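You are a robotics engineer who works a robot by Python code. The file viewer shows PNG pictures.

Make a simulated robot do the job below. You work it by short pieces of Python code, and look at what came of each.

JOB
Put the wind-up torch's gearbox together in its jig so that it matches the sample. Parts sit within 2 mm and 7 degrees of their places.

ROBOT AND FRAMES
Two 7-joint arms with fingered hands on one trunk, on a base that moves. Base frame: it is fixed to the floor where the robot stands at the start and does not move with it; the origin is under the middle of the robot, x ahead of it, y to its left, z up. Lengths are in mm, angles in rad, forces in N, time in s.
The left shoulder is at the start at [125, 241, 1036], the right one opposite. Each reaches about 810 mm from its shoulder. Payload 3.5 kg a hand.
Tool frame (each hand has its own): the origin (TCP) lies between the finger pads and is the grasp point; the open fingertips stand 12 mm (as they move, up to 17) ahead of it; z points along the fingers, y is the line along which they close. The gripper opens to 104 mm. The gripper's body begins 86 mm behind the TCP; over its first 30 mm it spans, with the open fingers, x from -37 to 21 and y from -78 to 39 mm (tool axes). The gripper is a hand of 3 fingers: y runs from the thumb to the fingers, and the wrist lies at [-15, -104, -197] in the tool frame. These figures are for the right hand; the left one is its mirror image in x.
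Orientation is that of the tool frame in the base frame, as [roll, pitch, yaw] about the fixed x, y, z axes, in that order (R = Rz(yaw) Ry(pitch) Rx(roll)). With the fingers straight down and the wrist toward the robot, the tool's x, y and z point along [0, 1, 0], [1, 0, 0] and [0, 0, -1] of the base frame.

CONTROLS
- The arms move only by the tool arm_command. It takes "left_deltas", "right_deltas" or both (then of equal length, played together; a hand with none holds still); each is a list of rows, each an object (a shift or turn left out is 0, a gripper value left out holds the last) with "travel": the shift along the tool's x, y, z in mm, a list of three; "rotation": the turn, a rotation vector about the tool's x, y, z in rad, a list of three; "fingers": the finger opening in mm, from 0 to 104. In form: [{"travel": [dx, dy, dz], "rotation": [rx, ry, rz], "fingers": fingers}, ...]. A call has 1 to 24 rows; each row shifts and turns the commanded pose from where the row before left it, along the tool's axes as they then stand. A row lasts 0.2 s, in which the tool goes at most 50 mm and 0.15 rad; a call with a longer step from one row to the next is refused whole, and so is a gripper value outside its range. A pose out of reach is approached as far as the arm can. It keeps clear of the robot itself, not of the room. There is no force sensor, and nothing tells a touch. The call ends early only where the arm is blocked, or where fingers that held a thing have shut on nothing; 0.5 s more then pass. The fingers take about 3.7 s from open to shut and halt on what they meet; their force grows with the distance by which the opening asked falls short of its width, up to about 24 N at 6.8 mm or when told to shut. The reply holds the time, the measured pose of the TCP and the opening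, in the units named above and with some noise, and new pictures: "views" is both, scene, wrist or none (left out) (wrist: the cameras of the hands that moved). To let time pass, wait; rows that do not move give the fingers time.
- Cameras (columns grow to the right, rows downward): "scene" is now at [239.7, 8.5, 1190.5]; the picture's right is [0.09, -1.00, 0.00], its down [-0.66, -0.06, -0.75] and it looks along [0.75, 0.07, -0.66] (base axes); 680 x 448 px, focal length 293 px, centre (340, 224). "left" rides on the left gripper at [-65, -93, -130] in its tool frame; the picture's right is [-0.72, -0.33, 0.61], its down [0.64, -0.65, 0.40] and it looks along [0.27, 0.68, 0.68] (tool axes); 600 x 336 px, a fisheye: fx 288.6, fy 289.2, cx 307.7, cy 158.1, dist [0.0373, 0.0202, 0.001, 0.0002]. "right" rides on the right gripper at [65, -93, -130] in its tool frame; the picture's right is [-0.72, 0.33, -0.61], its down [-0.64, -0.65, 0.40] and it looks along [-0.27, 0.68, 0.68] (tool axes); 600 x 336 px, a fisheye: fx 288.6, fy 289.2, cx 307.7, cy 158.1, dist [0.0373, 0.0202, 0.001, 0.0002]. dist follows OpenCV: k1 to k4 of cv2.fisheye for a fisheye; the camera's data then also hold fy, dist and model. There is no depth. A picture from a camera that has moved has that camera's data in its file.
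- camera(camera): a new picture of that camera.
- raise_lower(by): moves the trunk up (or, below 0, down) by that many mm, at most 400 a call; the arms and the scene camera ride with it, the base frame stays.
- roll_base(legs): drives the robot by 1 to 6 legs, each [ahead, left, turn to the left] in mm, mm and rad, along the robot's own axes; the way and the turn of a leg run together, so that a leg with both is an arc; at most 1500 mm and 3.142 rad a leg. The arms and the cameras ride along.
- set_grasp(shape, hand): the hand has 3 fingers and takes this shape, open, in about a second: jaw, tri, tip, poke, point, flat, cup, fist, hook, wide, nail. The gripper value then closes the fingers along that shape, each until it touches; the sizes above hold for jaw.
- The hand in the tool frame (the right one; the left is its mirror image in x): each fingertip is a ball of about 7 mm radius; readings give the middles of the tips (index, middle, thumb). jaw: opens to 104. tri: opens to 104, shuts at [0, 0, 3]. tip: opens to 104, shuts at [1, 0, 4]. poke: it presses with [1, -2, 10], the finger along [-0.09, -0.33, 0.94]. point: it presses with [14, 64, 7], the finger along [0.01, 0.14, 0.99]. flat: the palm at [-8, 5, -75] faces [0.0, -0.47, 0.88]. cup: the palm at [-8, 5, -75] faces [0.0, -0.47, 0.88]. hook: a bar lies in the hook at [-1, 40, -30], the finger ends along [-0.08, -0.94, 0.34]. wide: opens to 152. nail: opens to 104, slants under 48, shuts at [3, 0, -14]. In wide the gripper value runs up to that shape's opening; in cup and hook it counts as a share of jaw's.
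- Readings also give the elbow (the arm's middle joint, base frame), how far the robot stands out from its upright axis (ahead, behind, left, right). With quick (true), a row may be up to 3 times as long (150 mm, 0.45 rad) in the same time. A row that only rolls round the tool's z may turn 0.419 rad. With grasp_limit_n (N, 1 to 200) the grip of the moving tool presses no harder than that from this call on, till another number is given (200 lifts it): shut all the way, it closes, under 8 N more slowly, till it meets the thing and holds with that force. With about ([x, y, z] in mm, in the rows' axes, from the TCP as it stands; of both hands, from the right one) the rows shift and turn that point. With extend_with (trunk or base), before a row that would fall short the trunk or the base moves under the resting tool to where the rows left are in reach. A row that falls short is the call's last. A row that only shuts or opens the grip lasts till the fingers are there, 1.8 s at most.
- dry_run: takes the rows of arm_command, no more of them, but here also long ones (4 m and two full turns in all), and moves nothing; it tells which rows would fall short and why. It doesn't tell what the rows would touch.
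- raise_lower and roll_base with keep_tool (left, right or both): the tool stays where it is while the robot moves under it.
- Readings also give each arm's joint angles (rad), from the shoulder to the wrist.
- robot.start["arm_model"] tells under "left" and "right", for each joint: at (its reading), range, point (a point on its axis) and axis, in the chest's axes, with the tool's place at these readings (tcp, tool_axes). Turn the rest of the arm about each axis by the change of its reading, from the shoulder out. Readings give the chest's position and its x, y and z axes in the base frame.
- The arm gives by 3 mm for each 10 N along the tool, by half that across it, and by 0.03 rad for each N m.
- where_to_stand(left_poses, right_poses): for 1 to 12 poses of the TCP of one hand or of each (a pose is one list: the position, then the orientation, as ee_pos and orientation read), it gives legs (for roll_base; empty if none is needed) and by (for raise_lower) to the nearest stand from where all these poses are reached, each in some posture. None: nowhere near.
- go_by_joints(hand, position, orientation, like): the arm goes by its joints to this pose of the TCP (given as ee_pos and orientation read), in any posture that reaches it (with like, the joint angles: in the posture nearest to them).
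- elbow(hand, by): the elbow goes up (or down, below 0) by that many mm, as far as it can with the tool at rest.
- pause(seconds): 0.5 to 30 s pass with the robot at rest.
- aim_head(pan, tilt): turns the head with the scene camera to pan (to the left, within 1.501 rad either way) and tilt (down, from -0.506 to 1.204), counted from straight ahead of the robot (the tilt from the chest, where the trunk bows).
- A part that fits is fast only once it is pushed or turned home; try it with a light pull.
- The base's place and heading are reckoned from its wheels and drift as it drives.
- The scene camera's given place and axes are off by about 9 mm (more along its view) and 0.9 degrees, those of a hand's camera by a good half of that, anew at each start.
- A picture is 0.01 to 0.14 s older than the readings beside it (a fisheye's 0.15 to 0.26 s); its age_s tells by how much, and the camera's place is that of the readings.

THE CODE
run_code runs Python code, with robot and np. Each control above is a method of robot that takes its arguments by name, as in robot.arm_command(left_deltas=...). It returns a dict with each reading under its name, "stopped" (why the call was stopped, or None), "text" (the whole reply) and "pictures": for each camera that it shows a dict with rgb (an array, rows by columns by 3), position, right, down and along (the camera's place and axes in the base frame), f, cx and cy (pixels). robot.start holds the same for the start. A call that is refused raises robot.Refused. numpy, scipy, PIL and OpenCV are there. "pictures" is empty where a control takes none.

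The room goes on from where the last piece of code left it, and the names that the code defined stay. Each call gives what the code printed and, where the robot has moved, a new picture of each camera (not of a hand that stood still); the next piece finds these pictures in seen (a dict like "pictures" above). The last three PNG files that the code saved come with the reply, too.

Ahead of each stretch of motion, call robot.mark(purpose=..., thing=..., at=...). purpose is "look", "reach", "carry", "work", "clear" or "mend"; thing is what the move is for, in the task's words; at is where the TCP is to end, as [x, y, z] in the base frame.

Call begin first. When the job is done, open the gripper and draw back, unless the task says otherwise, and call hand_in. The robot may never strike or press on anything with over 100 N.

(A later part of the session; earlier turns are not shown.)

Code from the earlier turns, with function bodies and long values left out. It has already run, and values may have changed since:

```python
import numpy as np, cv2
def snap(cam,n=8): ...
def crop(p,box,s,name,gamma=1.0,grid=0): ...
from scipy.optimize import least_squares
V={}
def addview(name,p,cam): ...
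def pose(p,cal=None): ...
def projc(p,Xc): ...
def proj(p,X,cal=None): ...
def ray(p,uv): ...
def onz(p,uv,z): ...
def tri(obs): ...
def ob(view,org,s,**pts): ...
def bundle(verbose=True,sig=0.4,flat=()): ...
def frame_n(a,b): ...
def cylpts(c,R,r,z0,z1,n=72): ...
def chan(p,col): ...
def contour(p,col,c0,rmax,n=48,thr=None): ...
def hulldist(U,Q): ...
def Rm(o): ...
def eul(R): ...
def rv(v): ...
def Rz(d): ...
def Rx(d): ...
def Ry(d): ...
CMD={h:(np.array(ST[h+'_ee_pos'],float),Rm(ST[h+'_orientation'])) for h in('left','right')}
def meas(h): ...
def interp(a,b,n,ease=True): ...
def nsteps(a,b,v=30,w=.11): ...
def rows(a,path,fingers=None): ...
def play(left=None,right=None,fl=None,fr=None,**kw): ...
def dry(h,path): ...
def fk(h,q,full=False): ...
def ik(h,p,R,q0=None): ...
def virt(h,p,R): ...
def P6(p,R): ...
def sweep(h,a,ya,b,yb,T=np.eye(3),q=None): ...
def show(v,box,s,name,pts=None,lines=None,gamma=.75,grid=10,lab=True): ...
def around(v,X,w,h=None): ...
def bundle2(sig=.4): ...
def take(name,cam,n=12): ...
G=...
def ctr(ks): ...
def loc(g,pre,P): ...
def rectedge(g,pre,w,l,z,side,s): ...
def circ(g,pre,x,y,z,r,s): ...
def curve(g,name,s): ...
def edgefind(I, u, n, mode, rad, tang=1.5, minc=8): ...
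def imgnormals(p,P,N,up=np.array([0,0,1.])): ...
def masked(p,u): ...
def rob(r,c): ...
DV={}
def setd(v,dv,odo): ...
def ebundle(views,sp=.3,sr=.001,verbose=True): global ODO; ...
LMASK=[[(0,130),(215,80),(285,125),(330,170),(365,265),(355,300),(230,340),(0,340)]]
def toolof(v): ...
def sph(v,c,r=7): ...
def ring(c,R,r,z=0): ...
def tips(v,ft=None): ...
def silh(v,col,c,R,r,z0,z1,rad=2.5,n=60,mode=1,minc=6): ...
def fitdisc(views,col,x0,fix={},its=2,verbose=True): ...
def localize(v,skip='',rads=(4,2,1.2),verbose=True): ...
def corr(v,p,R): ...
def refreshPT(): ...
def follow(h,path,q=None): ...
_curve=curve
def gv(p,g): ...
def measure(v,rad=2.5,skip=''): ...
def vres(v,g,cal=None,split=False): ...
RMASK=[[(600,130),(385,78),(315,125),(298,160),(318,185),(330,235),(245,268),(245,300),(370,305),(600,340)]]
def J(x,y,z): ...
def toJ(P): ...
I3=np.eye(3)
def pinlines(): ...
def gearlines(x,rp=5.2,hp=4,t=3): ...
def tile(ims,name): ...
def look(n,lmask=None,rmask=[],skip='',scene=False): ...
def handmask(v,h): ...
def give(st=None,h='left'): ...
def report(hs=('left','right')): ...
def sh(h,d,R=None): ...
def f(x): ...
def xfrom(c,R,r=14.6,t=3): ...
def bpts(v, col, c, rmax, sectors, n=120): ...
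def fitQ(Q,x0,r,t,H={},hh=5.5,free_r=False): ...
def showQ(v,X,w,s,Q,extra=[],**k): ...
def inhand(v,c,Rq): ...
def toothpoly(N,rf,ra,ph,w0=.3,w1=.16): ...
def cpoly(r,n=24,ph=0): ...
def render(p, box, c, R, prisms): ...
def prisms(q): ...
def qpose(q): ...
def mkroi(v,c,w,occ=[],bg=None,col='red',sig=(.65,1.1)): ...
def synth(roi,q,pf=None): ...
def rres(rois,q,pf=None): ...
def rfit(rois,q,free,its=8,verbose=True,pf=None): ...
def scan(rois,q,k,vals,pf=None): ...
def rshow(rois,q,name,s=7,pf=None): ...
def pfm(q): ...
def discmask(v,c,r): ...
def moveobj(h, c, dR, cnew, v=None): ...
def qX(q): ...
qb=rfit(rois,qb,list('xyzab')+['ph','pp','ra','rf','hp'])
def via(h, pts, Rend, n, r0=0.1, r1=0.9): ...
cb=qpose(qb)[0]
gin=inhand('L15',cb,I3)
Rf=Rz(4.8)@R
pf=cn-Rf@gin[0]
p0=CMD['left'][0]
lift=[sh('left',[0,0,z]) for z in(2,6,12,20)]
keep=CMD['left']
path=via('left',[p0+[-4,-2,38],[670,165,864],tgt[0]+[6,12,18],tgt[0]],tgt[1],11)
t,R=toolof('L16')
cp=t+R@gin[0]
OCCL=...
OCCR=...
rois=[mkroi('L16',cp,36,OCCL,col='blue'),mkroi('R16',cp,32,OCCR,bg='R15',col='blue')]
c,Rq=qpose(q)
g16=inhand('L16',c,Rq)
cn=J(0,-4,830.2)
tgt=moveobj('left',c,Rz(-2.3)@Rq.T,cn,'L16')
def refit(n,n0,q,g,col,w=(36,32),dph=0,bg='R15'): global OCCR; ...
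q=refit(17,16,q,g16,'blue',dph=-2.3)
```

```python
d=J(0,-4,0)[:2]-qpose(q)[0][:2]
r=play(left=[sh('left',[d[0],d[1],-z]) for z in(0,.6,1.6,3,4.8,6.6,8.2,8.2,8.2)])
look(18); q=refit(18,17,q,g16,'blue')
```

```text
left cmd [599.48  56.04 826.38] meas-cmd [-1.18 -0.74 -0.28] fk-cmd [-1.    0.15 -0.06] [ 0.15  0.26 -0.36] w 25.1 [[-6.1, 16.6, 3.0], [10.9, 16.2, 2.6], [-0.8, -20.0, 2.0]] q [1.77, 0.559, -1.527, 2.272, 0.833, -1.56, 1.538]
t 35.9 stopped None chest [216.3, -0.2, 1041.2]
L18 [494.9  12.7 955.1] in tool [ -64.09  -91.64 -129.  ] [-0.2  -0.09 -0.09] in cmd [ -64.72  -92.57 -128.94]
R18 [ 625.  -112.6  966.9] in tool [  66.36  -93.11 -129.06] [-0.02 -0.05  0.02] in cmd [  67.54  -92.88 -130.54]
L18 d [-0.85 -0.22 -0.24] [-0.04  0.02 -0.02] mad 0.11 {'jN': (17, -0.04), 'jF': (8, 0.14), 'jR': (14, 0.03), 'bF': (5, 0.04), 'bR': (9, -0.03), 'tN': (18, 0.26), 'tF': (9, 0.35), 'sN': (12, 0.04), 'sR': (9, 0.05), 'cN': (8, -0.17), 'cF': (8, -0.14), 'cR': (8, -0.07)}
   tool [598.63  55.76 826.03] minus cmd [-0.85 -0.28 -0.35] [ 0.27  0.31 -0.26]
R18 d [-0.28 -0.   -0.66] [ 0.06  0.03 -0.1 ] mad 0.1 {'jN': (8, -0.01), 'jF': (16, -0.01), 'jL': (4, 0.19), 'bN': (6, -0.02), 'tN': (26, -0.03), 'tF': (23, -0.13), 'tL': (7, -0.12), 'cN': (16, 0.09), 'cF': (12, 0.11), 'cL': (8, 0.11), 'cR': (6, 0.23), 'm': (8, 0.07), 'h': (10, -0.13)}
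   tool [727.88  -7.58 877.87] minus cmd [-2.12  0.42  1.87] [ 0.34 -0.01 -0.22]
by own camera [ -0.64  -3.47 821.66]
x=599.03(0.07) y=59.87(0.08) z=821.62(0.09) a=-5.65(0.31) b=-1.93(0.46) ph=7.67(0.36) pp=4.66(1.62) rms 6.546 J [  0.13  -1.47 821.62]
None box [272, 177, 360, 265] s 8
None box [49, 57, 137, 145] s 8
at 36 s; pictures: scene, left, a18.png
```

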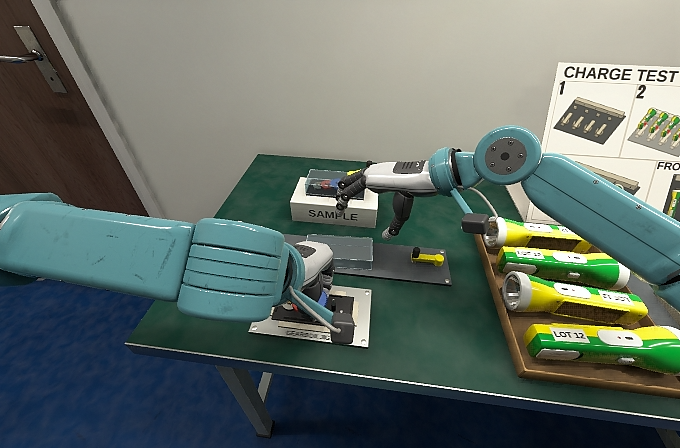

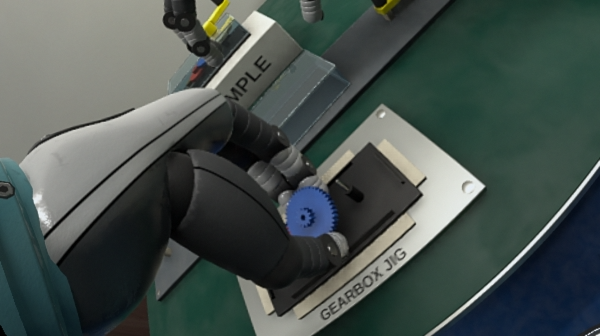

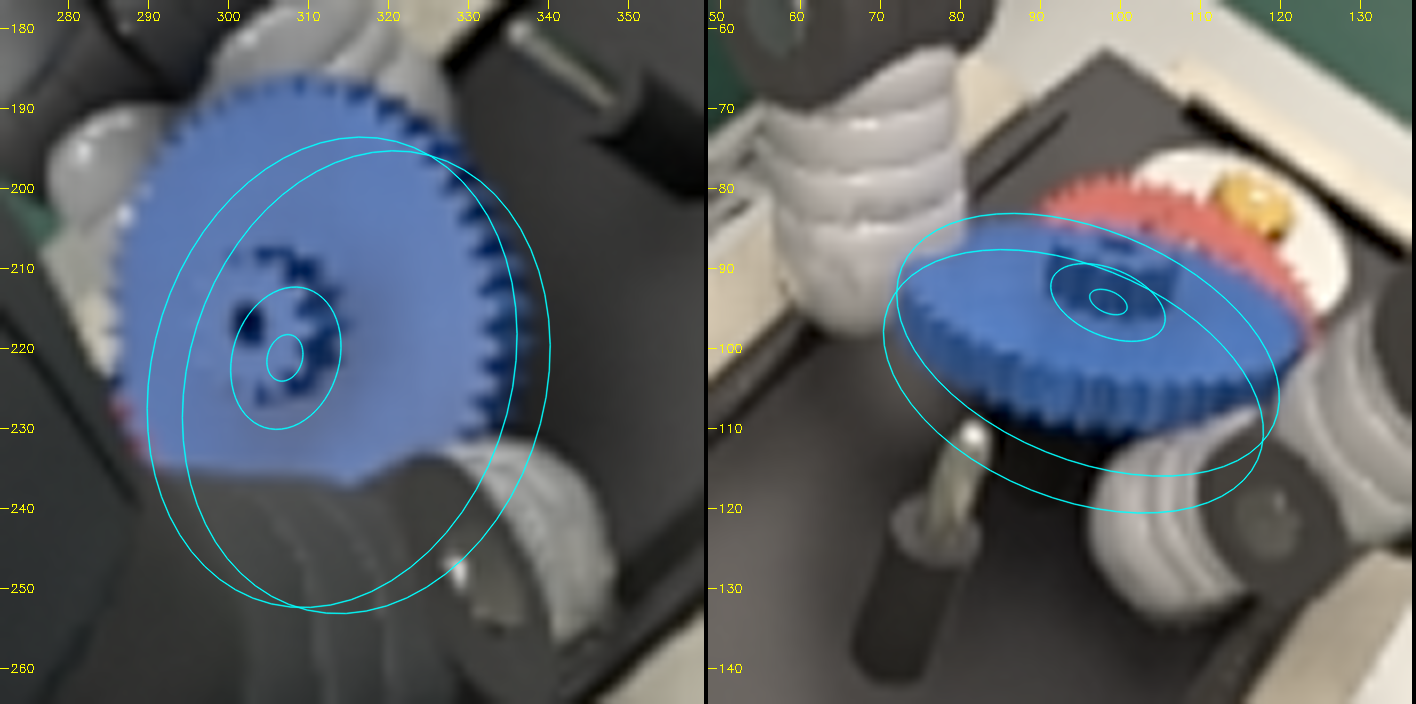

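```python
print(dry('left',[CMD['left']]))
look(19)
print(np.abs(V['R19']['rgb']-V['R18']['rgb'])[70:130,60:130].mean())
OCCL=[[(275,225),(290,232),(315,235),(322,231),(336,230),(348,240),(352,262),(275,262)],[(275,170),(335,170),(330,196),(320,191),(308,189),(296,194),(290,208),(288,224),(275,224)]]
OCCR=[[(55,50),(83,50),(83,86),(75,92),(70,99),(55,99)],[(94,140),(95,114),(103,109),(115,106),(121,101),(124,88),(140,88),(140,140)],cpoly(4)+[81,112]]
cp=J(0,-3,828)
rois=[mkroi('L19',cp,36,OCCL,col='blue'),mkroi('R19',cp,32,OCCR,bg='R15',col='blue')]
q.update(x=cp[0],y=cp[1],z=cp[2],a=-18,b=-15)
Q={'L19':bpts('L19','blue',cp,40,[(170,30)]),'R19':bpts('R19','blue',cp,36,[(10,185),(215,240),(320,350)])}
X=fitQ(Q,qX(q),17,4,H={'L19':(302.4,217),'R19':(99.5,87)},hh=6.4)
q.update(x=X[0],y=X[1],z=X[2],a=np.degrees(X[3]),b=np.degrees(X[4]))
q=rfit(rois,q,list('xyzab')); q,_=scan(rois,q,'ph',q['ph']+np.arange(-4,4.5,1)); q,_=scan(rois,q,'pp',q['pp']+np.arange(-15,15,3)); q=rfit(rois,q,list('xyzab')+['ph','pp'])
c,Rq=qpose(q); print('bore mouth',toJ(c-2*Rq[:,2]),'tips',(tips('L19')-c)@Rq)
tile([show(v,around(v,cp,ww),s,None,lines=gearlines(qX(q),t=4)+pinlines()) for v,ww,s in(('L19',50,8),('R19',50,8))],'a19.png')
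```

```text
every row is in reach
left fingertips at the last pose, as now bent (base frame): [[615.0, 47.0, 824.0], [617.0, 64.0, 824.0], [579.0, 59.0, 824.0]]
L19 [494.9  12.7 955.1] in tool [ -64.09  -91.64 -129.  ] [-0.2  -0.09 -0.09] in cmd [ -64.72  -92.57 -128.94]
R19 [ 625.  -112.6  966.9] in tool [  66.36  -93.11 -129.06] [-0.02 -0.05  0.02] in cmd [  67.54  -92.88 -130.54]
L19 d [-0.84 -0.22 -0.24] [-0.04  0.02 -0.02] mad 0.11 {'jN': (17, -0.04), 'jF': (8, 0.14), 'jR': (14, 0.03), 'bF': (5, 0.05), 'bR': (9, -0.03), 'tN': (18, 0.26), 'tF': (9, 0.32), 'sN': (12, 0.04), 'sR': (9, 0.05), 'cN': (8, -0.16), 'cF': (8, -0.14), 'cR': (8, -0.07)}
   tool [598.63  55.76 826.03] minus cmd [-0.85 -0.28 -0.35] [ 0.27  0.31 -0.26]
R19 d [-0.28 -0.   -0.67] [ 0.06  0.03 -0.1 ] mad 0.1 {'jN': (8, -0.01), 'jF': (16, -0.01), 'jL': (4, 0.19), 'bN': (6, -0.02), 'tN': (26, -0.03), 'tF': (23, -0.13), 'tL': (7, -0.12), 'cN': (16, 0.09), 'cF': (12, 0.11), 'cL': (8, 0.11), 'cR': (6, 0.23), 'm': (8, 0.07), 'h': (10, -0.13)}
   tool [727.88  -7.58 877.87] minus cmd [-2.12  0.42  1.87] [ 0.34 -0.01 -0.23]
1.1429761904761904
fit [599.56  57.43 828.04] r 17.0 tilt [-14.98 -14.49] rms 0.88 sd [0.15 0.17 0.17 0.47 0.64]
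x=599.46(0.03) y=57.57(0.03) z=827.91(0.03) a=-13.85(0.14) b=-14.85(0.17) rms 3.854 J [  0.66  -3.74 827.91]
x=599.50(0.02) y=57.47(0.02) z=828.02(0.02) a=-13.86(0.11) b=-15.20(0.13) ph=4.06(0.10) pp=11.32(0.33) rms 3.199 J [  0.71  -3.84 828.02]
bore mouth [  1.25  -4.29 826.14] tips [[ 12.51  -8.8  -10.42]
 [ 15.38   7.66  -7.25]
 [-21.08   1.13   1.46]]
None box [259, 168, 359, 268] s 8
None box [47, 45, 147, 145] s 8
at 36 s; pictures: scene, a19.png
```

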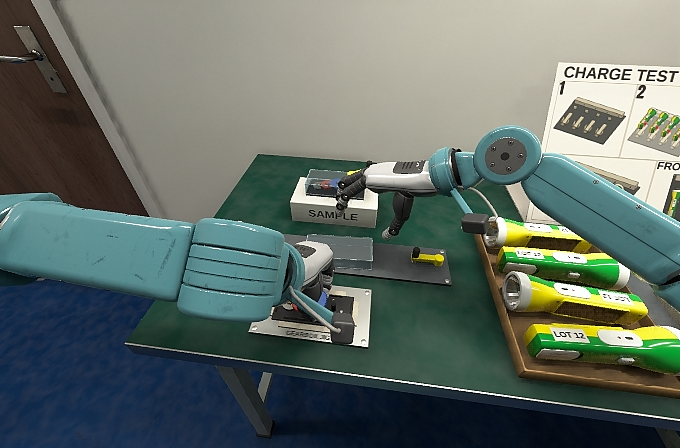

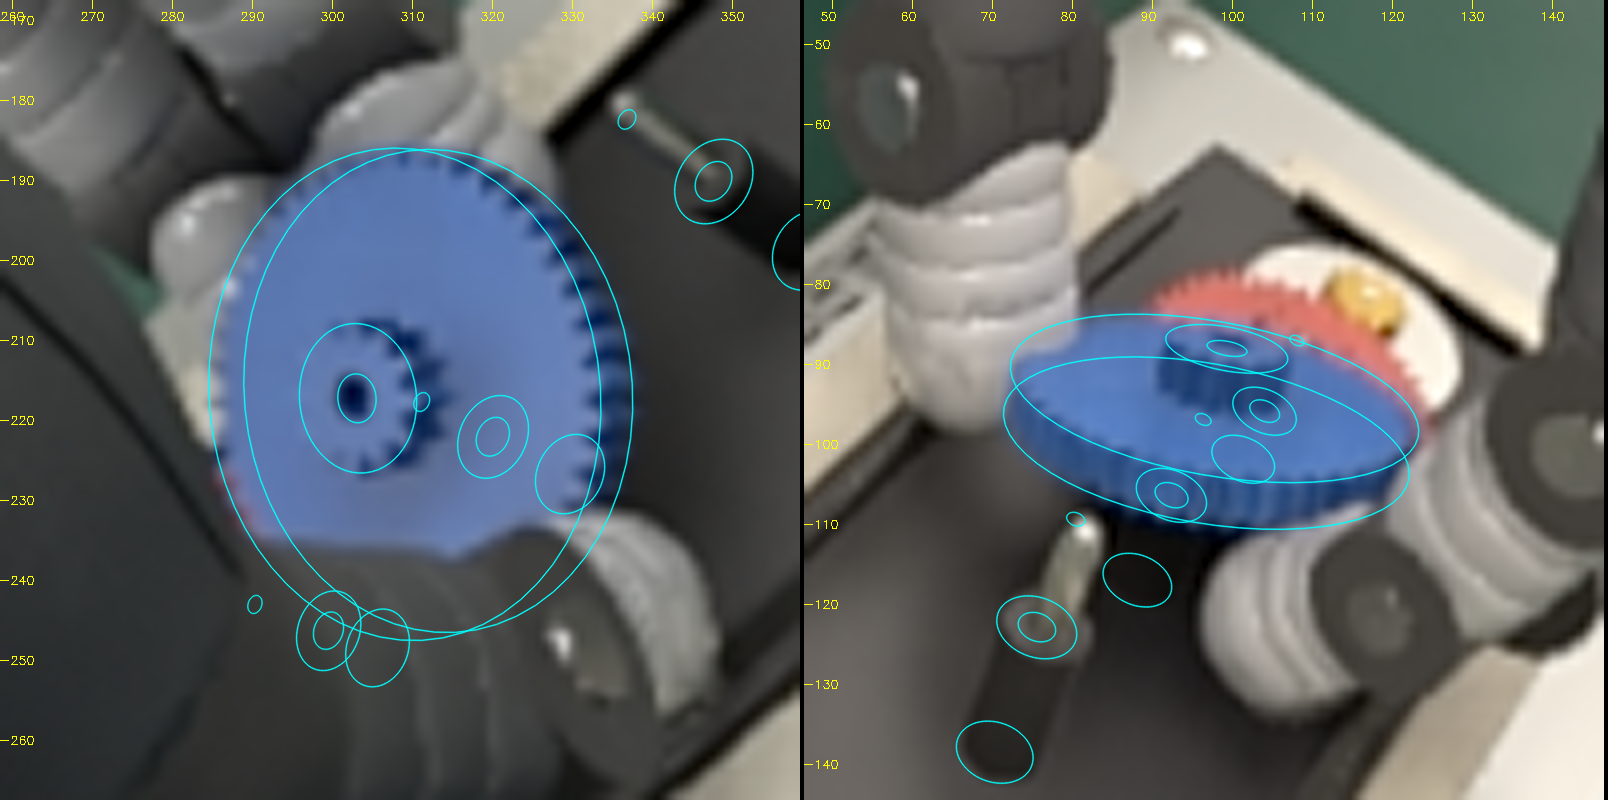

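```python
K=np.zeros(3)   # shift of the base in its jig: x, y (mm), yaw (deg)
def gk(g,k):
    g=dict(g); g['jx']+=k[0]; g['jy']+=k[1]; g['jyaw']+=k[2]; return g
def curve(g,name,s): return _curve(gk(g,g.get('K',(0,0,0))) if name[0] in'bm' else g,name,s)
def gv(p,g):
    g=dict(g); c=p.get('cov')
    if c: g['cx'],g['cy'],g['cyaw']=g['cx'+c],g['cy'+c],g['cyaw'+c]
    g['K']=p.get('K',(0,0,0)); return g
def J(x,y,z): return loc(gk(G,K),'j',[x,y,z])[0]
def toJ(P): g=gk(G,K); return (np.array(P)-[g['jx'],g['jy'],0])@Rz(g['jyaw'])
def jointloc(views,rads=(2.5,1.2)):
    global K
    x=np.r_[K,np.concatenate([DV[v] for v in views])]
    def f(x):
        r=[x[:3]/[1.5,1.5,1]]
        for i,v in enumerate(views):
            V[v]['K']=x[:3]; V[v]['d']=DV[v]=x[3+6*i:9+6*i]; r+=[rob(vres(v,G),.3)/.3,DV[v]/np.r_[[.7]*3,[.002]*3]]
        return np.concatenate(r)
    for rad in rads:
        for v in views: V[v]['K']=x[:3]; measure(v,rad)
        s=least_squares(f,x,x_scale=np.r_[1,1,1,np.tile([1,1,1,.003,.003,.003],len(views))]); x=s.x; f(x)
    K=x[:3].copy(); print('base shift',K,np.sqrt(np.diag(np.linalg.inv(s.jac.T@s.jac)))[:3])
    for v in views: print(v,DV[v][:3],np.degrees(DV[v][3:]),{k:(len(r),round(float(np.median(r)),2)) for k,r in vres(v,G,split=True).items()})
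for v in('L19','R19'): localize(v,'bm',verbose=False); V[v]['skip']=''
K=np.array([1.,0,0]); jointloc(['L19','R19'])
rois=[mkroi('L19',cp,36,OCCL,col='blue'),mkroi('R19',cp,32,OCCR,bg='R15',col='blue')]
q=rfit(rois,q,list('xyzab')+['ph','pp']); c,Rq=qpose(q); print('bore mouth',toJ(c-2*Rq[:,2]))
base=lambda:[np.array([J(a*G['bw'],b*G['bl'],G['bz']) for a,b in zip(np.interp(np.arange(41),[0,10,20,30,40],[-1,1,1,-1,-1]),np.interp(np.arange(41),[0,10,20,30,40],[-1,-1,1,1,-1]))]),ring(J(0,36,G['mz']),I3,G['mr'])]
show('L19',[250,130,430,325],6,'a19.png',lines=pinlines()+base(),gamma=.6);show('R19',[0,50,170,205],7,'b19.png',lines=pinlines()+base(),gamma=.6)
```

```text
tool [598.61  55.79 826.09] minus cmd [-0.86 -0.25 -0.3 ] [ 0.27  0.33 -0.26]
   tool [727.88  -7.58 877.85] minus cmd [-2.12  0.42  1.85] [ 0.34 -0.02 -0.22]
base shift [ 0.07  0.05 -0.04] [0.1  0.09 0.14]
L19 [-0.83 -0.17 -0.16] [-0.05  0.04 -0.02] {'jN': (17, -0.03), 'jF': (8, 0.15), 'jR': (14, 0.01), 'bF': (5, 0.01), 'bR': (9, 0.0), 'tN': (18, 0.25), 'tF': (9, 0.32), 'sN': (12, 0.04), 'sR': (9, 0.05), 'cN': (8, -0.19), 'cF': (8, -0.13), 'cR': (8, -0.07)}
R19 [-0.28  0.   -0.7 ] [ 0.06  0.03 -0.1 ] {'jN': (8, -0.04), 'jF': (16, 0.0), 'jL': (4, 0.18), 'bN': (6, 0.01), 'tN': (26, -0.03), 'tF': (23, -0.13), 'tL': (7, -0.12), 'cN': (16, 0.09), 'cF': (12, 0.1), 'cL': (8, 0.1), 'cR': (6, 0.23), 'm': (8, 0.14), 'h': (10, -0.13)}
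x=599.64(0.02) y=57.53(0.02) z=828.03(0.02) a=-13.87(0.11) b=-15.56(0.12) ph=3.82(0.10) pp=10.74(0.33) rms 3.233 J [  0.77  -3.83 828.03]
bore mouth [  1.33  -4.28 826.16]
a19.png box [250, 130, 430, 325] s 6
b19.png box [0, 50, 170, 205] s 7
at 36 s; pictures: a19.png, b19.png
```

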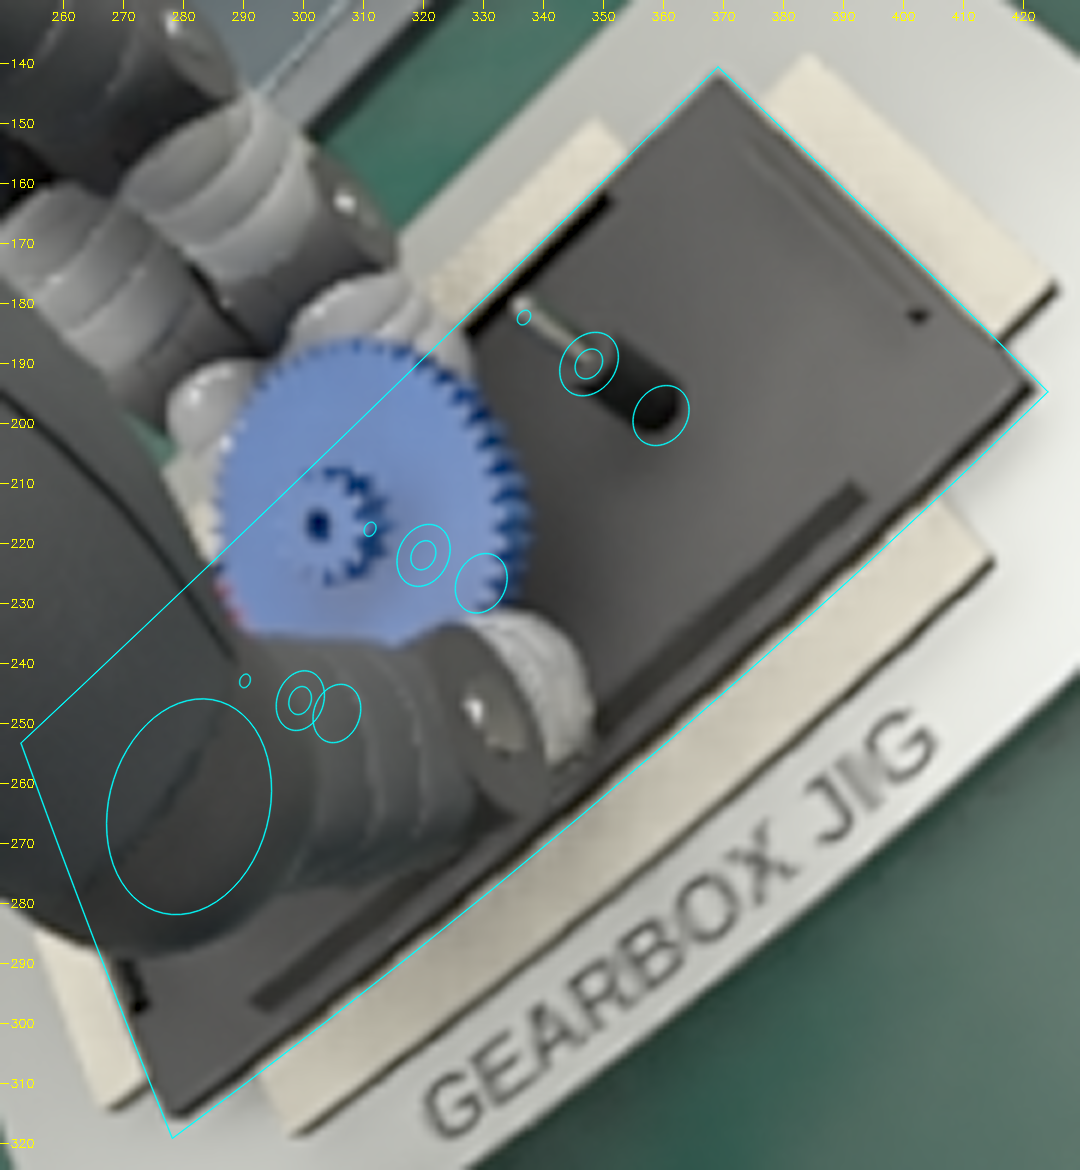

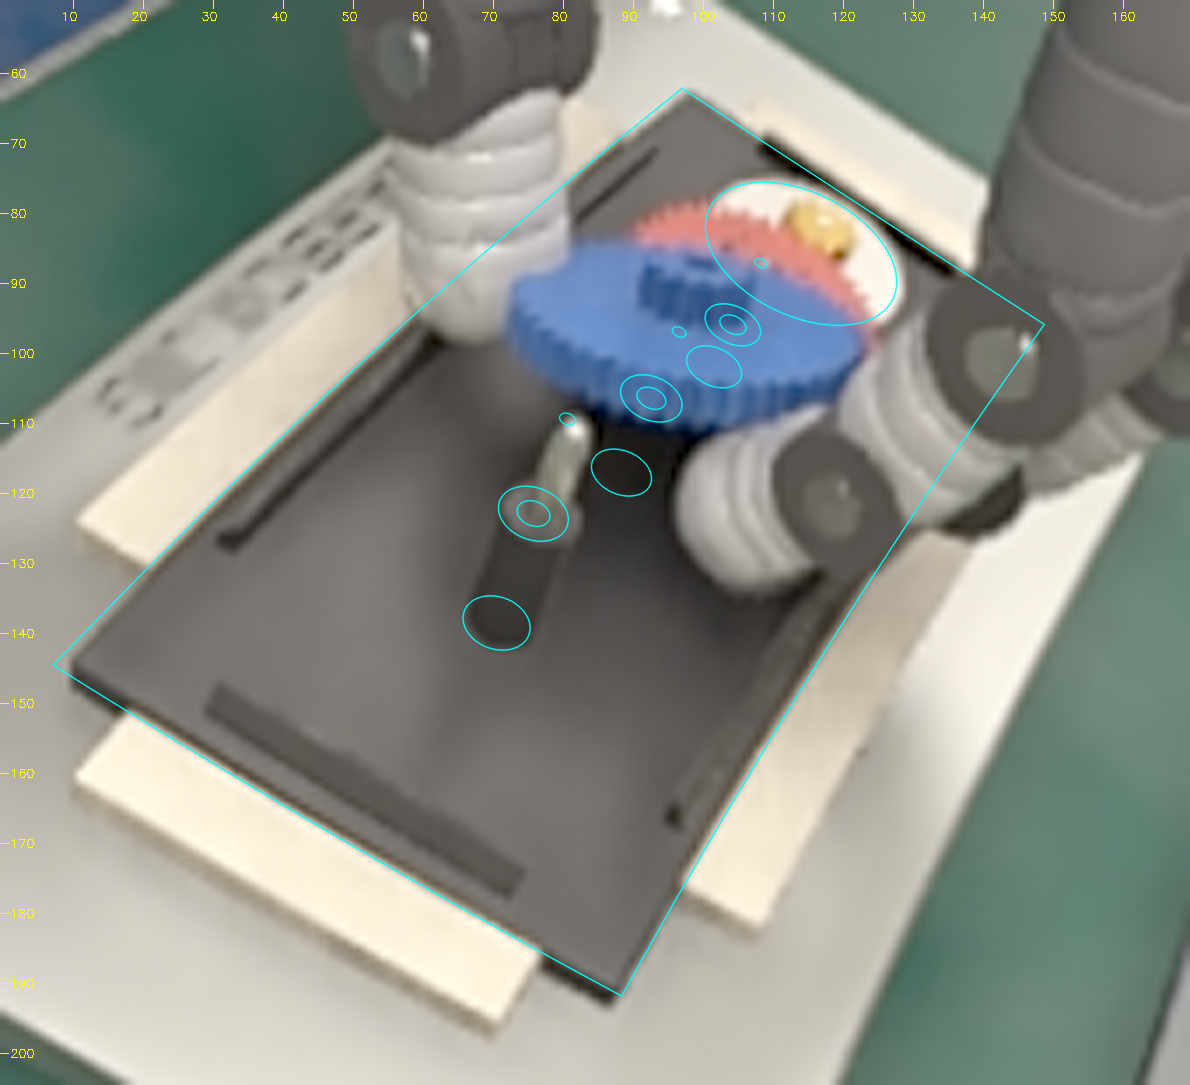

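```python
def curve(g,name,s): return _curve(gk(g,g.get('K',(0,0,0))) if name[0]=='m' else g,name,s)
K=np.array([1.1,-.05,0.])
def look(n,lmask=None,rmask=[],skip='m',scene=False):
    l,r='L%s'%n,'R%s'%n; take(l,'left');take(r,'right')
    V[l]['cov']=V[r]['cov']='2'; V[l]['K']=V[r]['K']=K.copy()
    V[l]['mask']=(LMASK if lmask is None else lmask)+handmask(l,'right')
    V[r]['mask']=RMASK+rmask+handmask(r,'left'); V[r]['skipn']=('bL',)
    localize(l,skip,verbose=False);localize(r,skip,verbose=False)
    print('mad',[np.median(np.abs(vres(v,G))).round(2) for v in(l,r)],[len(vres(v,G)) for v in(l,r)],DV[l][:3],DV[r][:3])
    if scene: take('S%s'%n,'scene',4)
g19=inhand('L19',c,Rq); mouth=c-2*Rq[:,2]
dR=rv(-.85*np.radians([q['a'],q['b'],0])); t=toolof('L19')[0]
path=[moveobj('left',mouth,rv(-.85*s*np.radians([q['a'],q['b'],0])),mouth+np.array([-.4,0,-.5])*s,'L19') for s in(.08,.22,.4,.6,.78,.92,1,1,1,1)]
print(dry('left',path))
robot.mark(purpose='mend',thing='blue gear',at=[float(x) for x in path[-1][0]])
r=play(left=path)
look(20)
t,R=toolof('L20'); cp=t+R@g19[0]; X=xfrom(cp,R@g19[1],17.5,4); print(toJ(cp),np.degrees(X[3:5]))
tile([show(v,around(v,cp,ww),s,None,lines=gearlines(X,t=4)+pinlines()) for v,ww,s in(('L20',50,8),('R20',50,8))],'a20.png')
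```

```text
every row is in reach
left fingertips at the last pose, as now bent (base frame): [[613.0, 49.0, 819.0], [615.0, 65.0, 821.0], [579.0, 59.0, 829.0]]
left cmd [599.07  56.05 825.98] meas-cmd [0.03 0.45 2.02] fk-cmd [-0.65 -0.5   2.15] [-0.16 -0.24 -0.26] w 18.3 [[-6.2, 13.6, 3.5], [10.8, 14.0, 3.0], [-0.6, -17.1, 3.3]] q [1.838, 0.407, -1.517, 2.018, 1.133, -1.672, 1.37]
t 38.1 stopped None chest [215.5, -0.6, 1043.7]
L20 [524.5 -14.8 965.4] in tool [ -65.56  -92.59 -129.06] [-0.07 -0.04 -0.13] in cmd [ -64.55  -93.95 -130.47]
R20 [ 624.97 -112.7   966.9 ] in tool [  66.3   -93.09 -129.05] [-0.01 -0.05  0.02] in cmd [  67.54  -92.98 -130.58]
   tool [598.94  55.13 826.72] minus cmd [-0.13 -0.92  0.73] [-0.2  -0.22 -0.19]
   tool [727.87  -7.58 877.8 ] minus cmd [-2.13  0.42  1.8 ] [ 0.28 -0.03 -0.26]
mad [np.float64(0.11), np.float64(0.1)] [95, 120] [-0.44 -0.08 -1.22] [-0.36  0.25 -0.67]
[  0.55  -4.79 828.7 ] [-2.48 -2.94]
None box [259, 166, 359, 266] s 8
None box [48, 47, 148, 147] s 8
at 39 s; pictures: scene, left, a20.png
```

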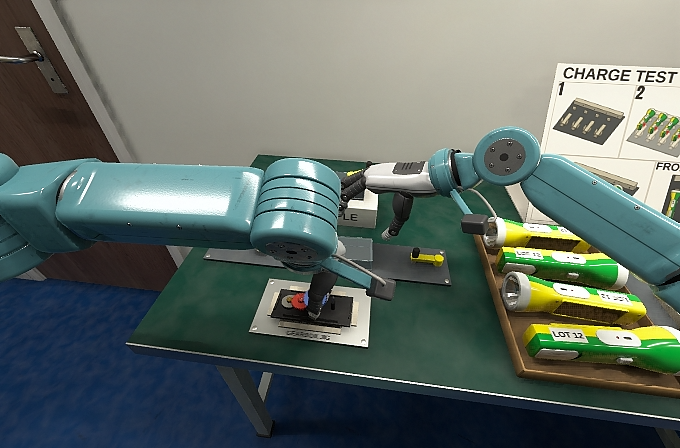

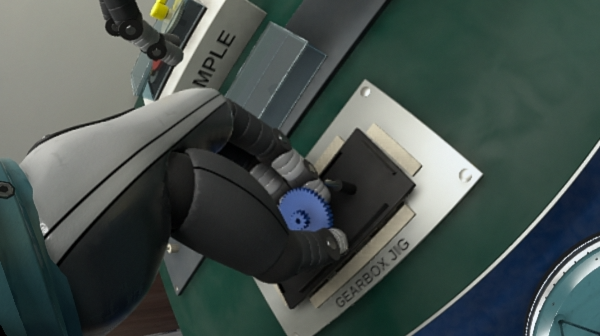

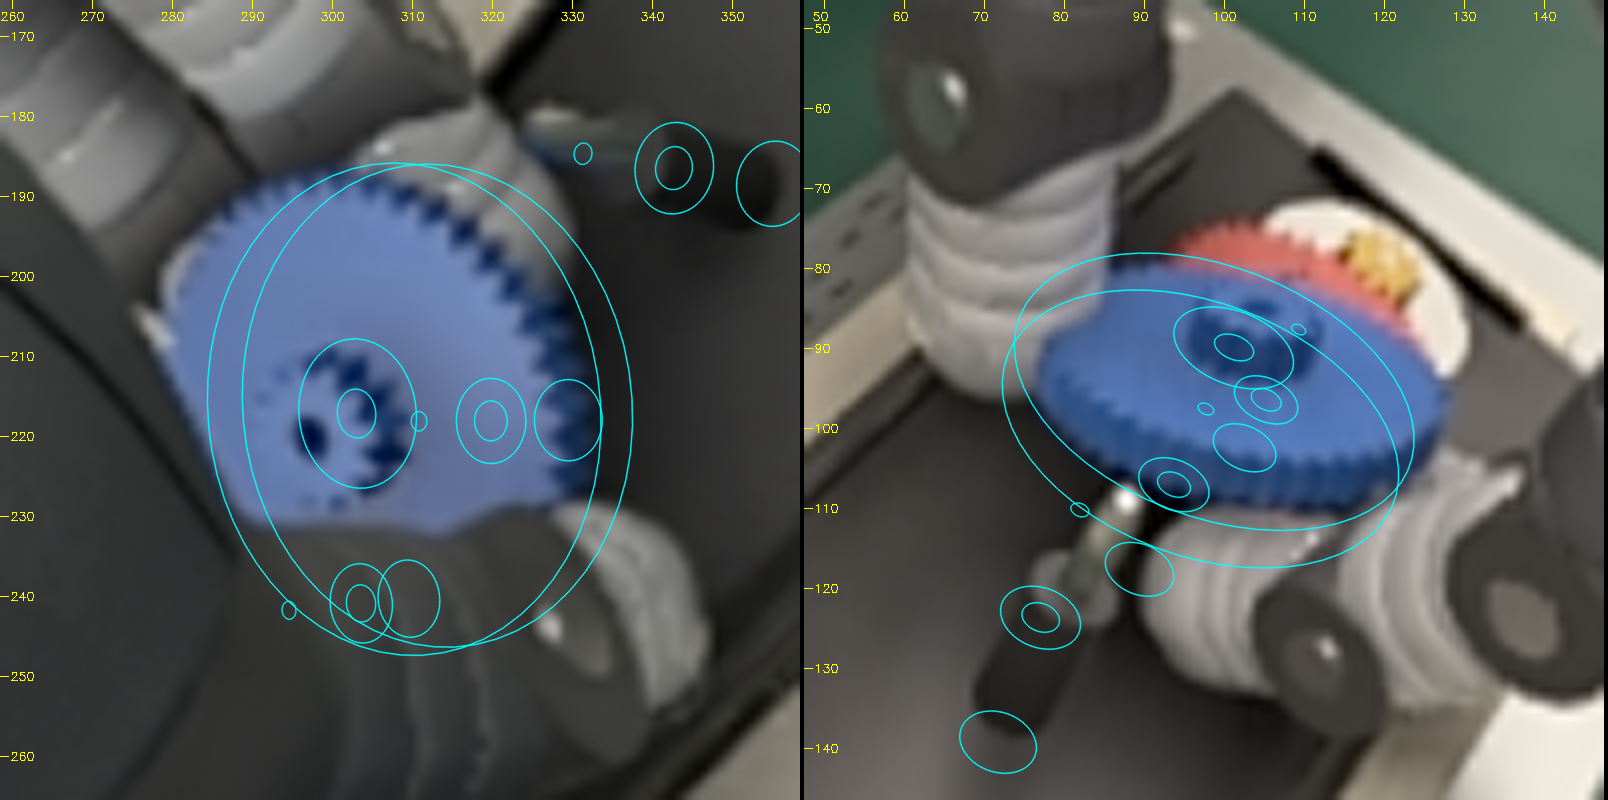

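```python
print(dry('left',[CMD['left']]))
look(21,scene=True); print(np.abs(V['R21']['rgb']-V['R20']['rgb'])[70:130,60:130].mean())
p3=tri({'L21':(325.5,180.8),'R21':(88,108.3)}); print('P3 tip',toJ(p3))
def bpose(x): return lambda P:(np.array(P,float)-[0,0,804.2])@(Rz(G['jyaw'])@rv(x[3:6])).T+[G['jx'],G['jy'],804.2]+x[:3]
obs=[('L21',(0,-29.6,833.5),(325.5,180.8)),('R21',(0,-29.6,833.5),(88,108.3)),('R21',(-26.7,57.7,807.8),(101.2,57.5)),('R21',(0,36,817.8),(120.3,78.3)),('R21',(0,-29.6,822.4),(81.2,120)),('L21',(0,-29.6,807.8),(352,188.6))]
s=least_squares(lambda x:np.concatenate([proj(V[v],bpose(x)(P))[0]-u for v,P,u in obs]+[[(bpose(x)((26.7,y,804.2))[2]-804.2)*3 for y in(-57,57)]]),np.zeros(6)); B=bpose(s.x); print(s.x[:3],np.degrees(s.x[3:]),s.fun, 'P2 tip',toJ(B((0,-4,827.2))))
cp=J(4,-3,831)
Q={'L21':bpts('L21','blue',cp,40,[(200,20)]),'R21':bpts('R21','blue',cp,36,[(0,185),(215,240),(330,355)])}
X=fitQ(Q,np.r_[cp,-.15,-.2],17,4,H={'L21':(297.2,220.2),'R21':(104.3,85)},hh=6.4)
q.update(x=X[0],y=X[1],z=X[2],a=np.degrees(X[3]),b=np.degrees(X[4]))
OCCL=[[(270,205),(281,208),(291,228),(313,230),(322,227),(336,226),(348,240),(352,262),(270,262)],[(298,170),(335,170),(333,205),(324,205),(314,194),(303,189)]]
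OCCR=[[(55,50),(88,50),(87,85),(79,91),(76,99),(55,99)],[(88,140),(88,112),(95,108),(115,108),(123,105),(128,100),(140,100),(140,140)],cpoly(4)+[88,110]]
rois=[mkroi('L21',cp,38,OCCL,col='blue'),mkroi('R21',cp,32,OCCR,col='blue')]
q=rfit(rois,q,list('xyzab')); q,_=scan(rois,q,'ph',q['ph']+np.arange(-4,4.5,1)); q,_=scan(rois,q,'pp',q['pp']+np.arange(-15,15,3)); q=rfit(rois,q,list('xyzab')+['ph','pp'])
c,Rq=qpose(q); print('pin tip in gear frame',(B((0,-4,827.2))-c)@Rq,'tips',(tips('L21')-c)@Rq,[toJ(x) for x in tips('L21')])
show('L21',[250,120,430,325],5,'a21.png',gamma=.6);show('R21',[0,40,170,205],7,'b21.png',gamma=.6)
```

```text
every row is in reach
left fingertips at the last pose, as now bent (base frame): [[610.0, 49.0, 820.0], [614.0, 66.0, 822.0], [582.0, 58.0, 827.0]]
L21 [524.5 -14.8 965.5] in tool [ -65.55  -92.62 -129.15] [-0.06 -0.05 -0.14] in cmd [ -64.53  -93.98 -130.57]
R21 [ 624.9 -112.7  966.9] in tool [  66.36  -93.11 -129.06] [-0.01 -0.05  0.02] in cmd [  67.6   -93.   -130.58]
   tool [598.96  55.11 826.83] minus cmd [-0.11 -0.94  0.85] [-0.2  -0.24 -0.18]
   tool [727.86  -7.57 877.85] minus cmd [-2.14  0.43  1.85] [ 0.28 -0.03 -0.26]
mad [np.float64(0.11), np.float64(0.11)] [95, 119] [-0.46 -0.1  -1.22] [-0.29  0.26 -0.62]
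3.814728835978836
P3 tip [  2.73 -29.47 837.33]
[0.24 0.49 3.62] [-0.02  7.58 -0.04] [-0.88  0.38 -0.14  0.7   0.09 -0.58 -0.38  0.95 -0.28  0.63  0.32  0.59  0.36  0.21] P2 tip [  2.15  -3.49 830.62]
fit [601.67  58.46 831.06] r 17.0 tilt [-11.96 -12.96] rms 1.18 sd [0.19 0.31 0.29 0.92 0.93]
x=601.81(0.02) y=58.42(0.03) z=831.08(0.03) a=-10.02(0.11) b=-11.84(0.13) rms 3.97 J [  1.88  -2.79 831.08]
x=601.78(0.02) y=58.44(0.03) z=831.08(0.03) a=-9.94(0.11) b=-11.81(0.12) ph=3.86(0.10) pp=19.65(0.40) rms 3.731 J [  1.85  -2.77 831.08]
pin tip in gear frame [ 0.16 -0.64 -0.62] tips [[  5.75  -8.53 -14.64]
 [  9.97   7.32 -10.12]
 [-20.4   -0.62   0.44]] [array([ 10.77, -13.2 , 819.6 ]), array([ 13.54,   3.4 , 822.09]), array([-18.17,  -4.54, 827.45])]
a21.png box [250, 120, 430, 325] s 5
b21.png box [0, 40, 170, 205] s 7
at 43 s; pictures: scene, a21.png, b21.png
```

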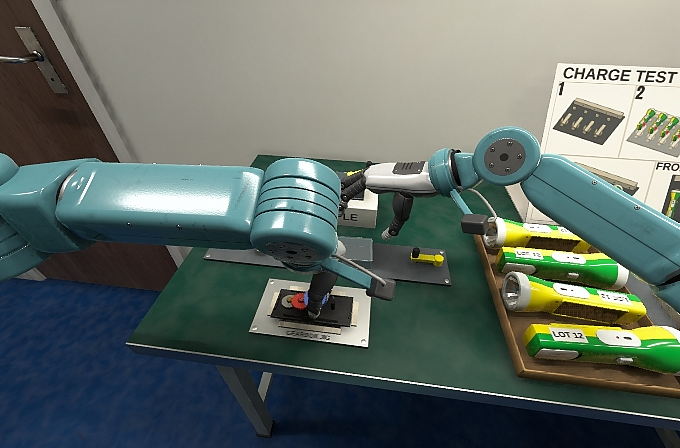

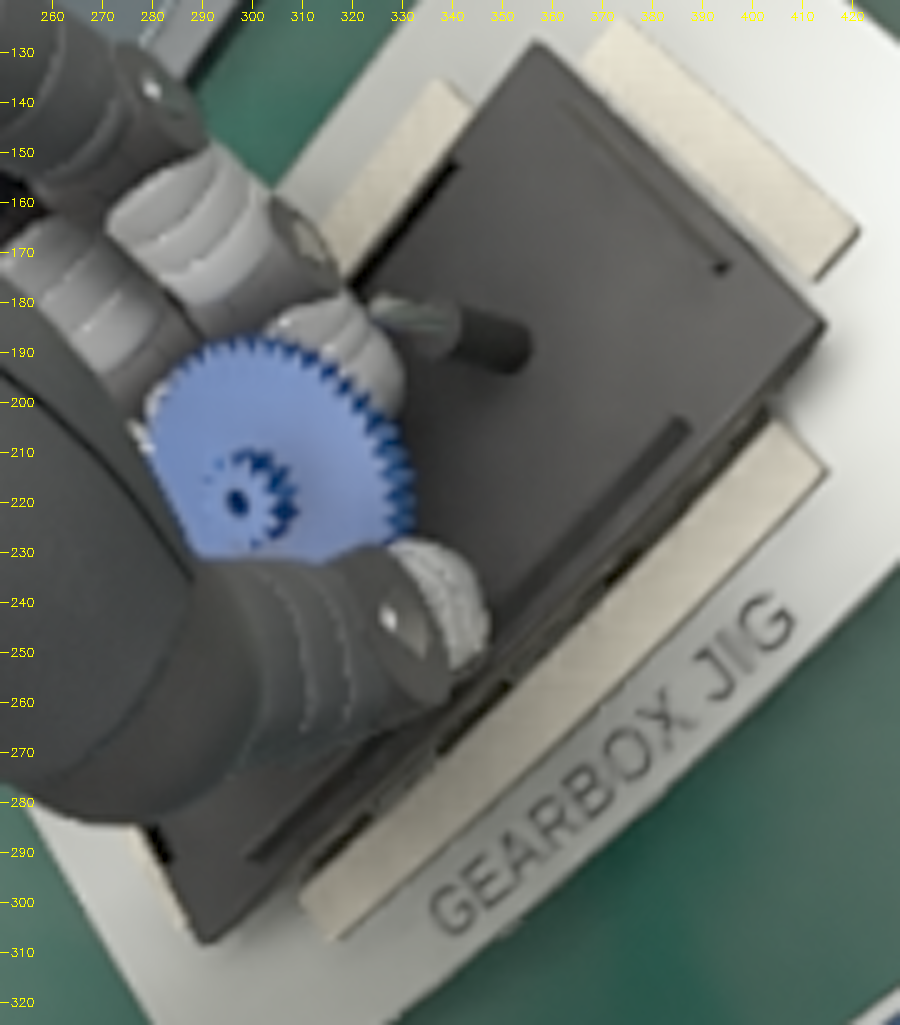

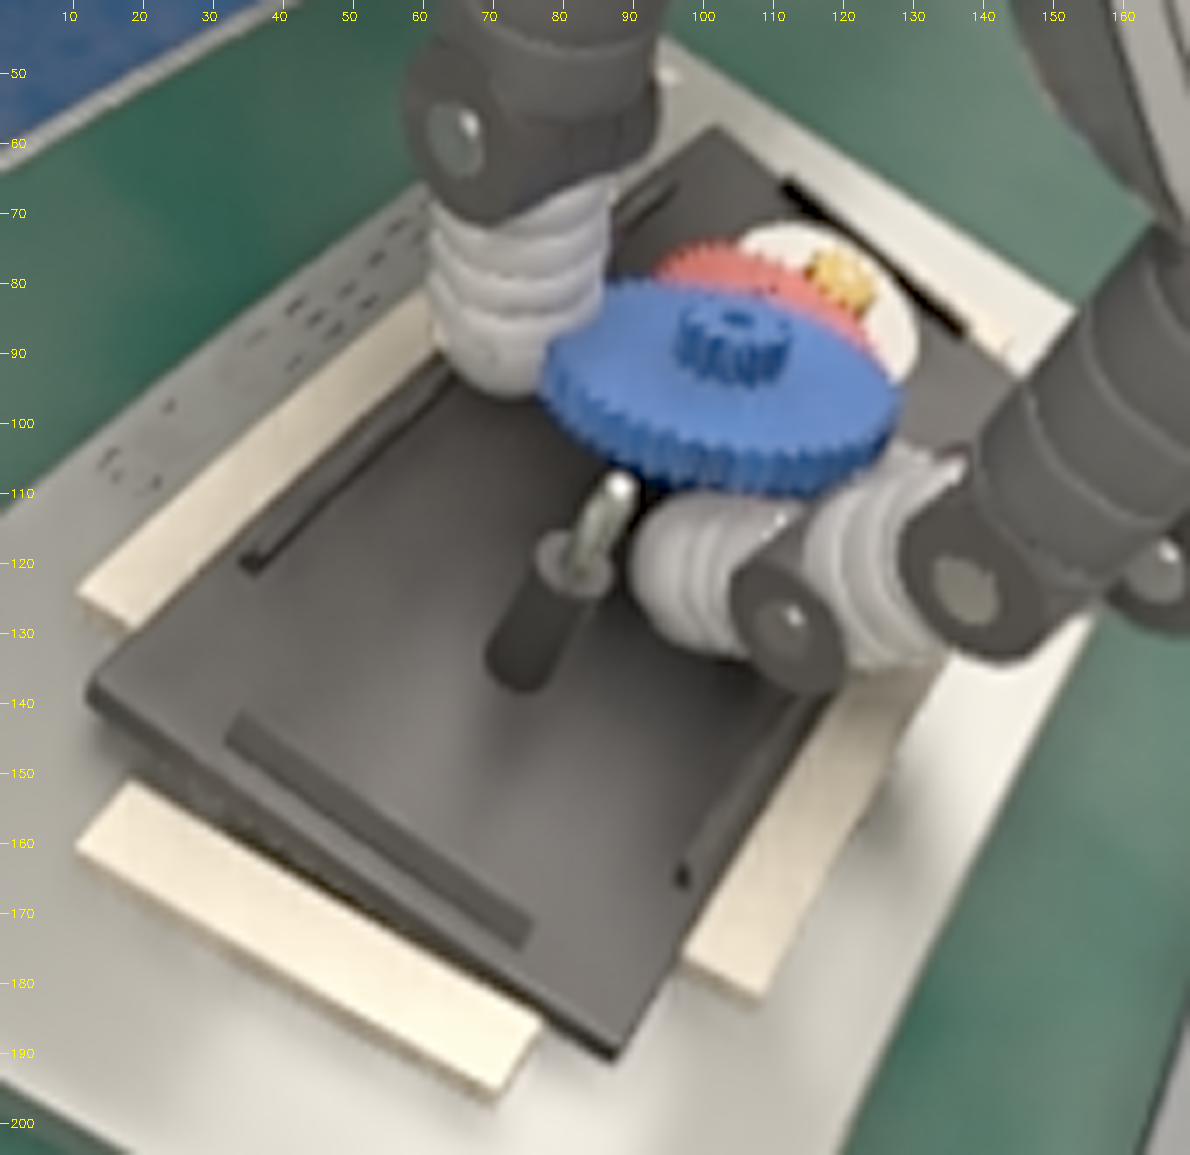

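```python
r=play(left=[CMD['left']]*4,fl=[21,24.5,None,None])
look(22)
show('L22',[250,120,430,325],5,'a22.png',gamma=.6,lines=pinlines());show('R22',[0,40,170,205],7,'b22.png',gamma=.6,lines=pinlines())
```

```text
left cmd [599.07  56.05 825.98] meas-cmd [-0.17 -1.15  0.22] fk-cmd [-1.23  0.22  0.87] [-0.26 -0.1  -0.2 ] w 25.8 [[-6.0, 15.6, 3.3], [11.4, 18.0, 3.7], [-1.0, -21.2, 2.2]] q [1.836, 0.41, -1.518, 2.021, 1.133, -1.67, 1.372]
t 46.6 stopped None chest [215.7, -0.4, 1043.6]
L22 [524.59 -14.39 964.6 ] in tool [ -63.36  -93.04 -129.64] [-0.19  0.05  0.04] in cmd [ -64.23  -93.74 -129.65]
R22 [ 625.3 -112.6  966.8] in tool [  66.27  -93.12 -128.95] [-0.02 -0.06  0.03] in cmd [  67.25  -92.83 -130.41]
   tool [598.77  56.22 825.89] minus cmd [-0.3   0.18 -0.09] [-0.09 -0.09 -0.1 ]
   tool [728.09  -7.54 877.81] minus cmd [-1.91  0.46  1.81] [ 0.28 -0.01 -0.27]
mad [np.float64(0.1), np.float64(0.11)] [95, 120] [-0.29  0.23 -1.21] [-0.46  0.21 -0.53]
a22.png box [250, 120, 430, 325] s 5
b22.png box [0, 40, 170, 205] s 7
at 47 s; pictures: scene, left, a22.png, b22.png
```

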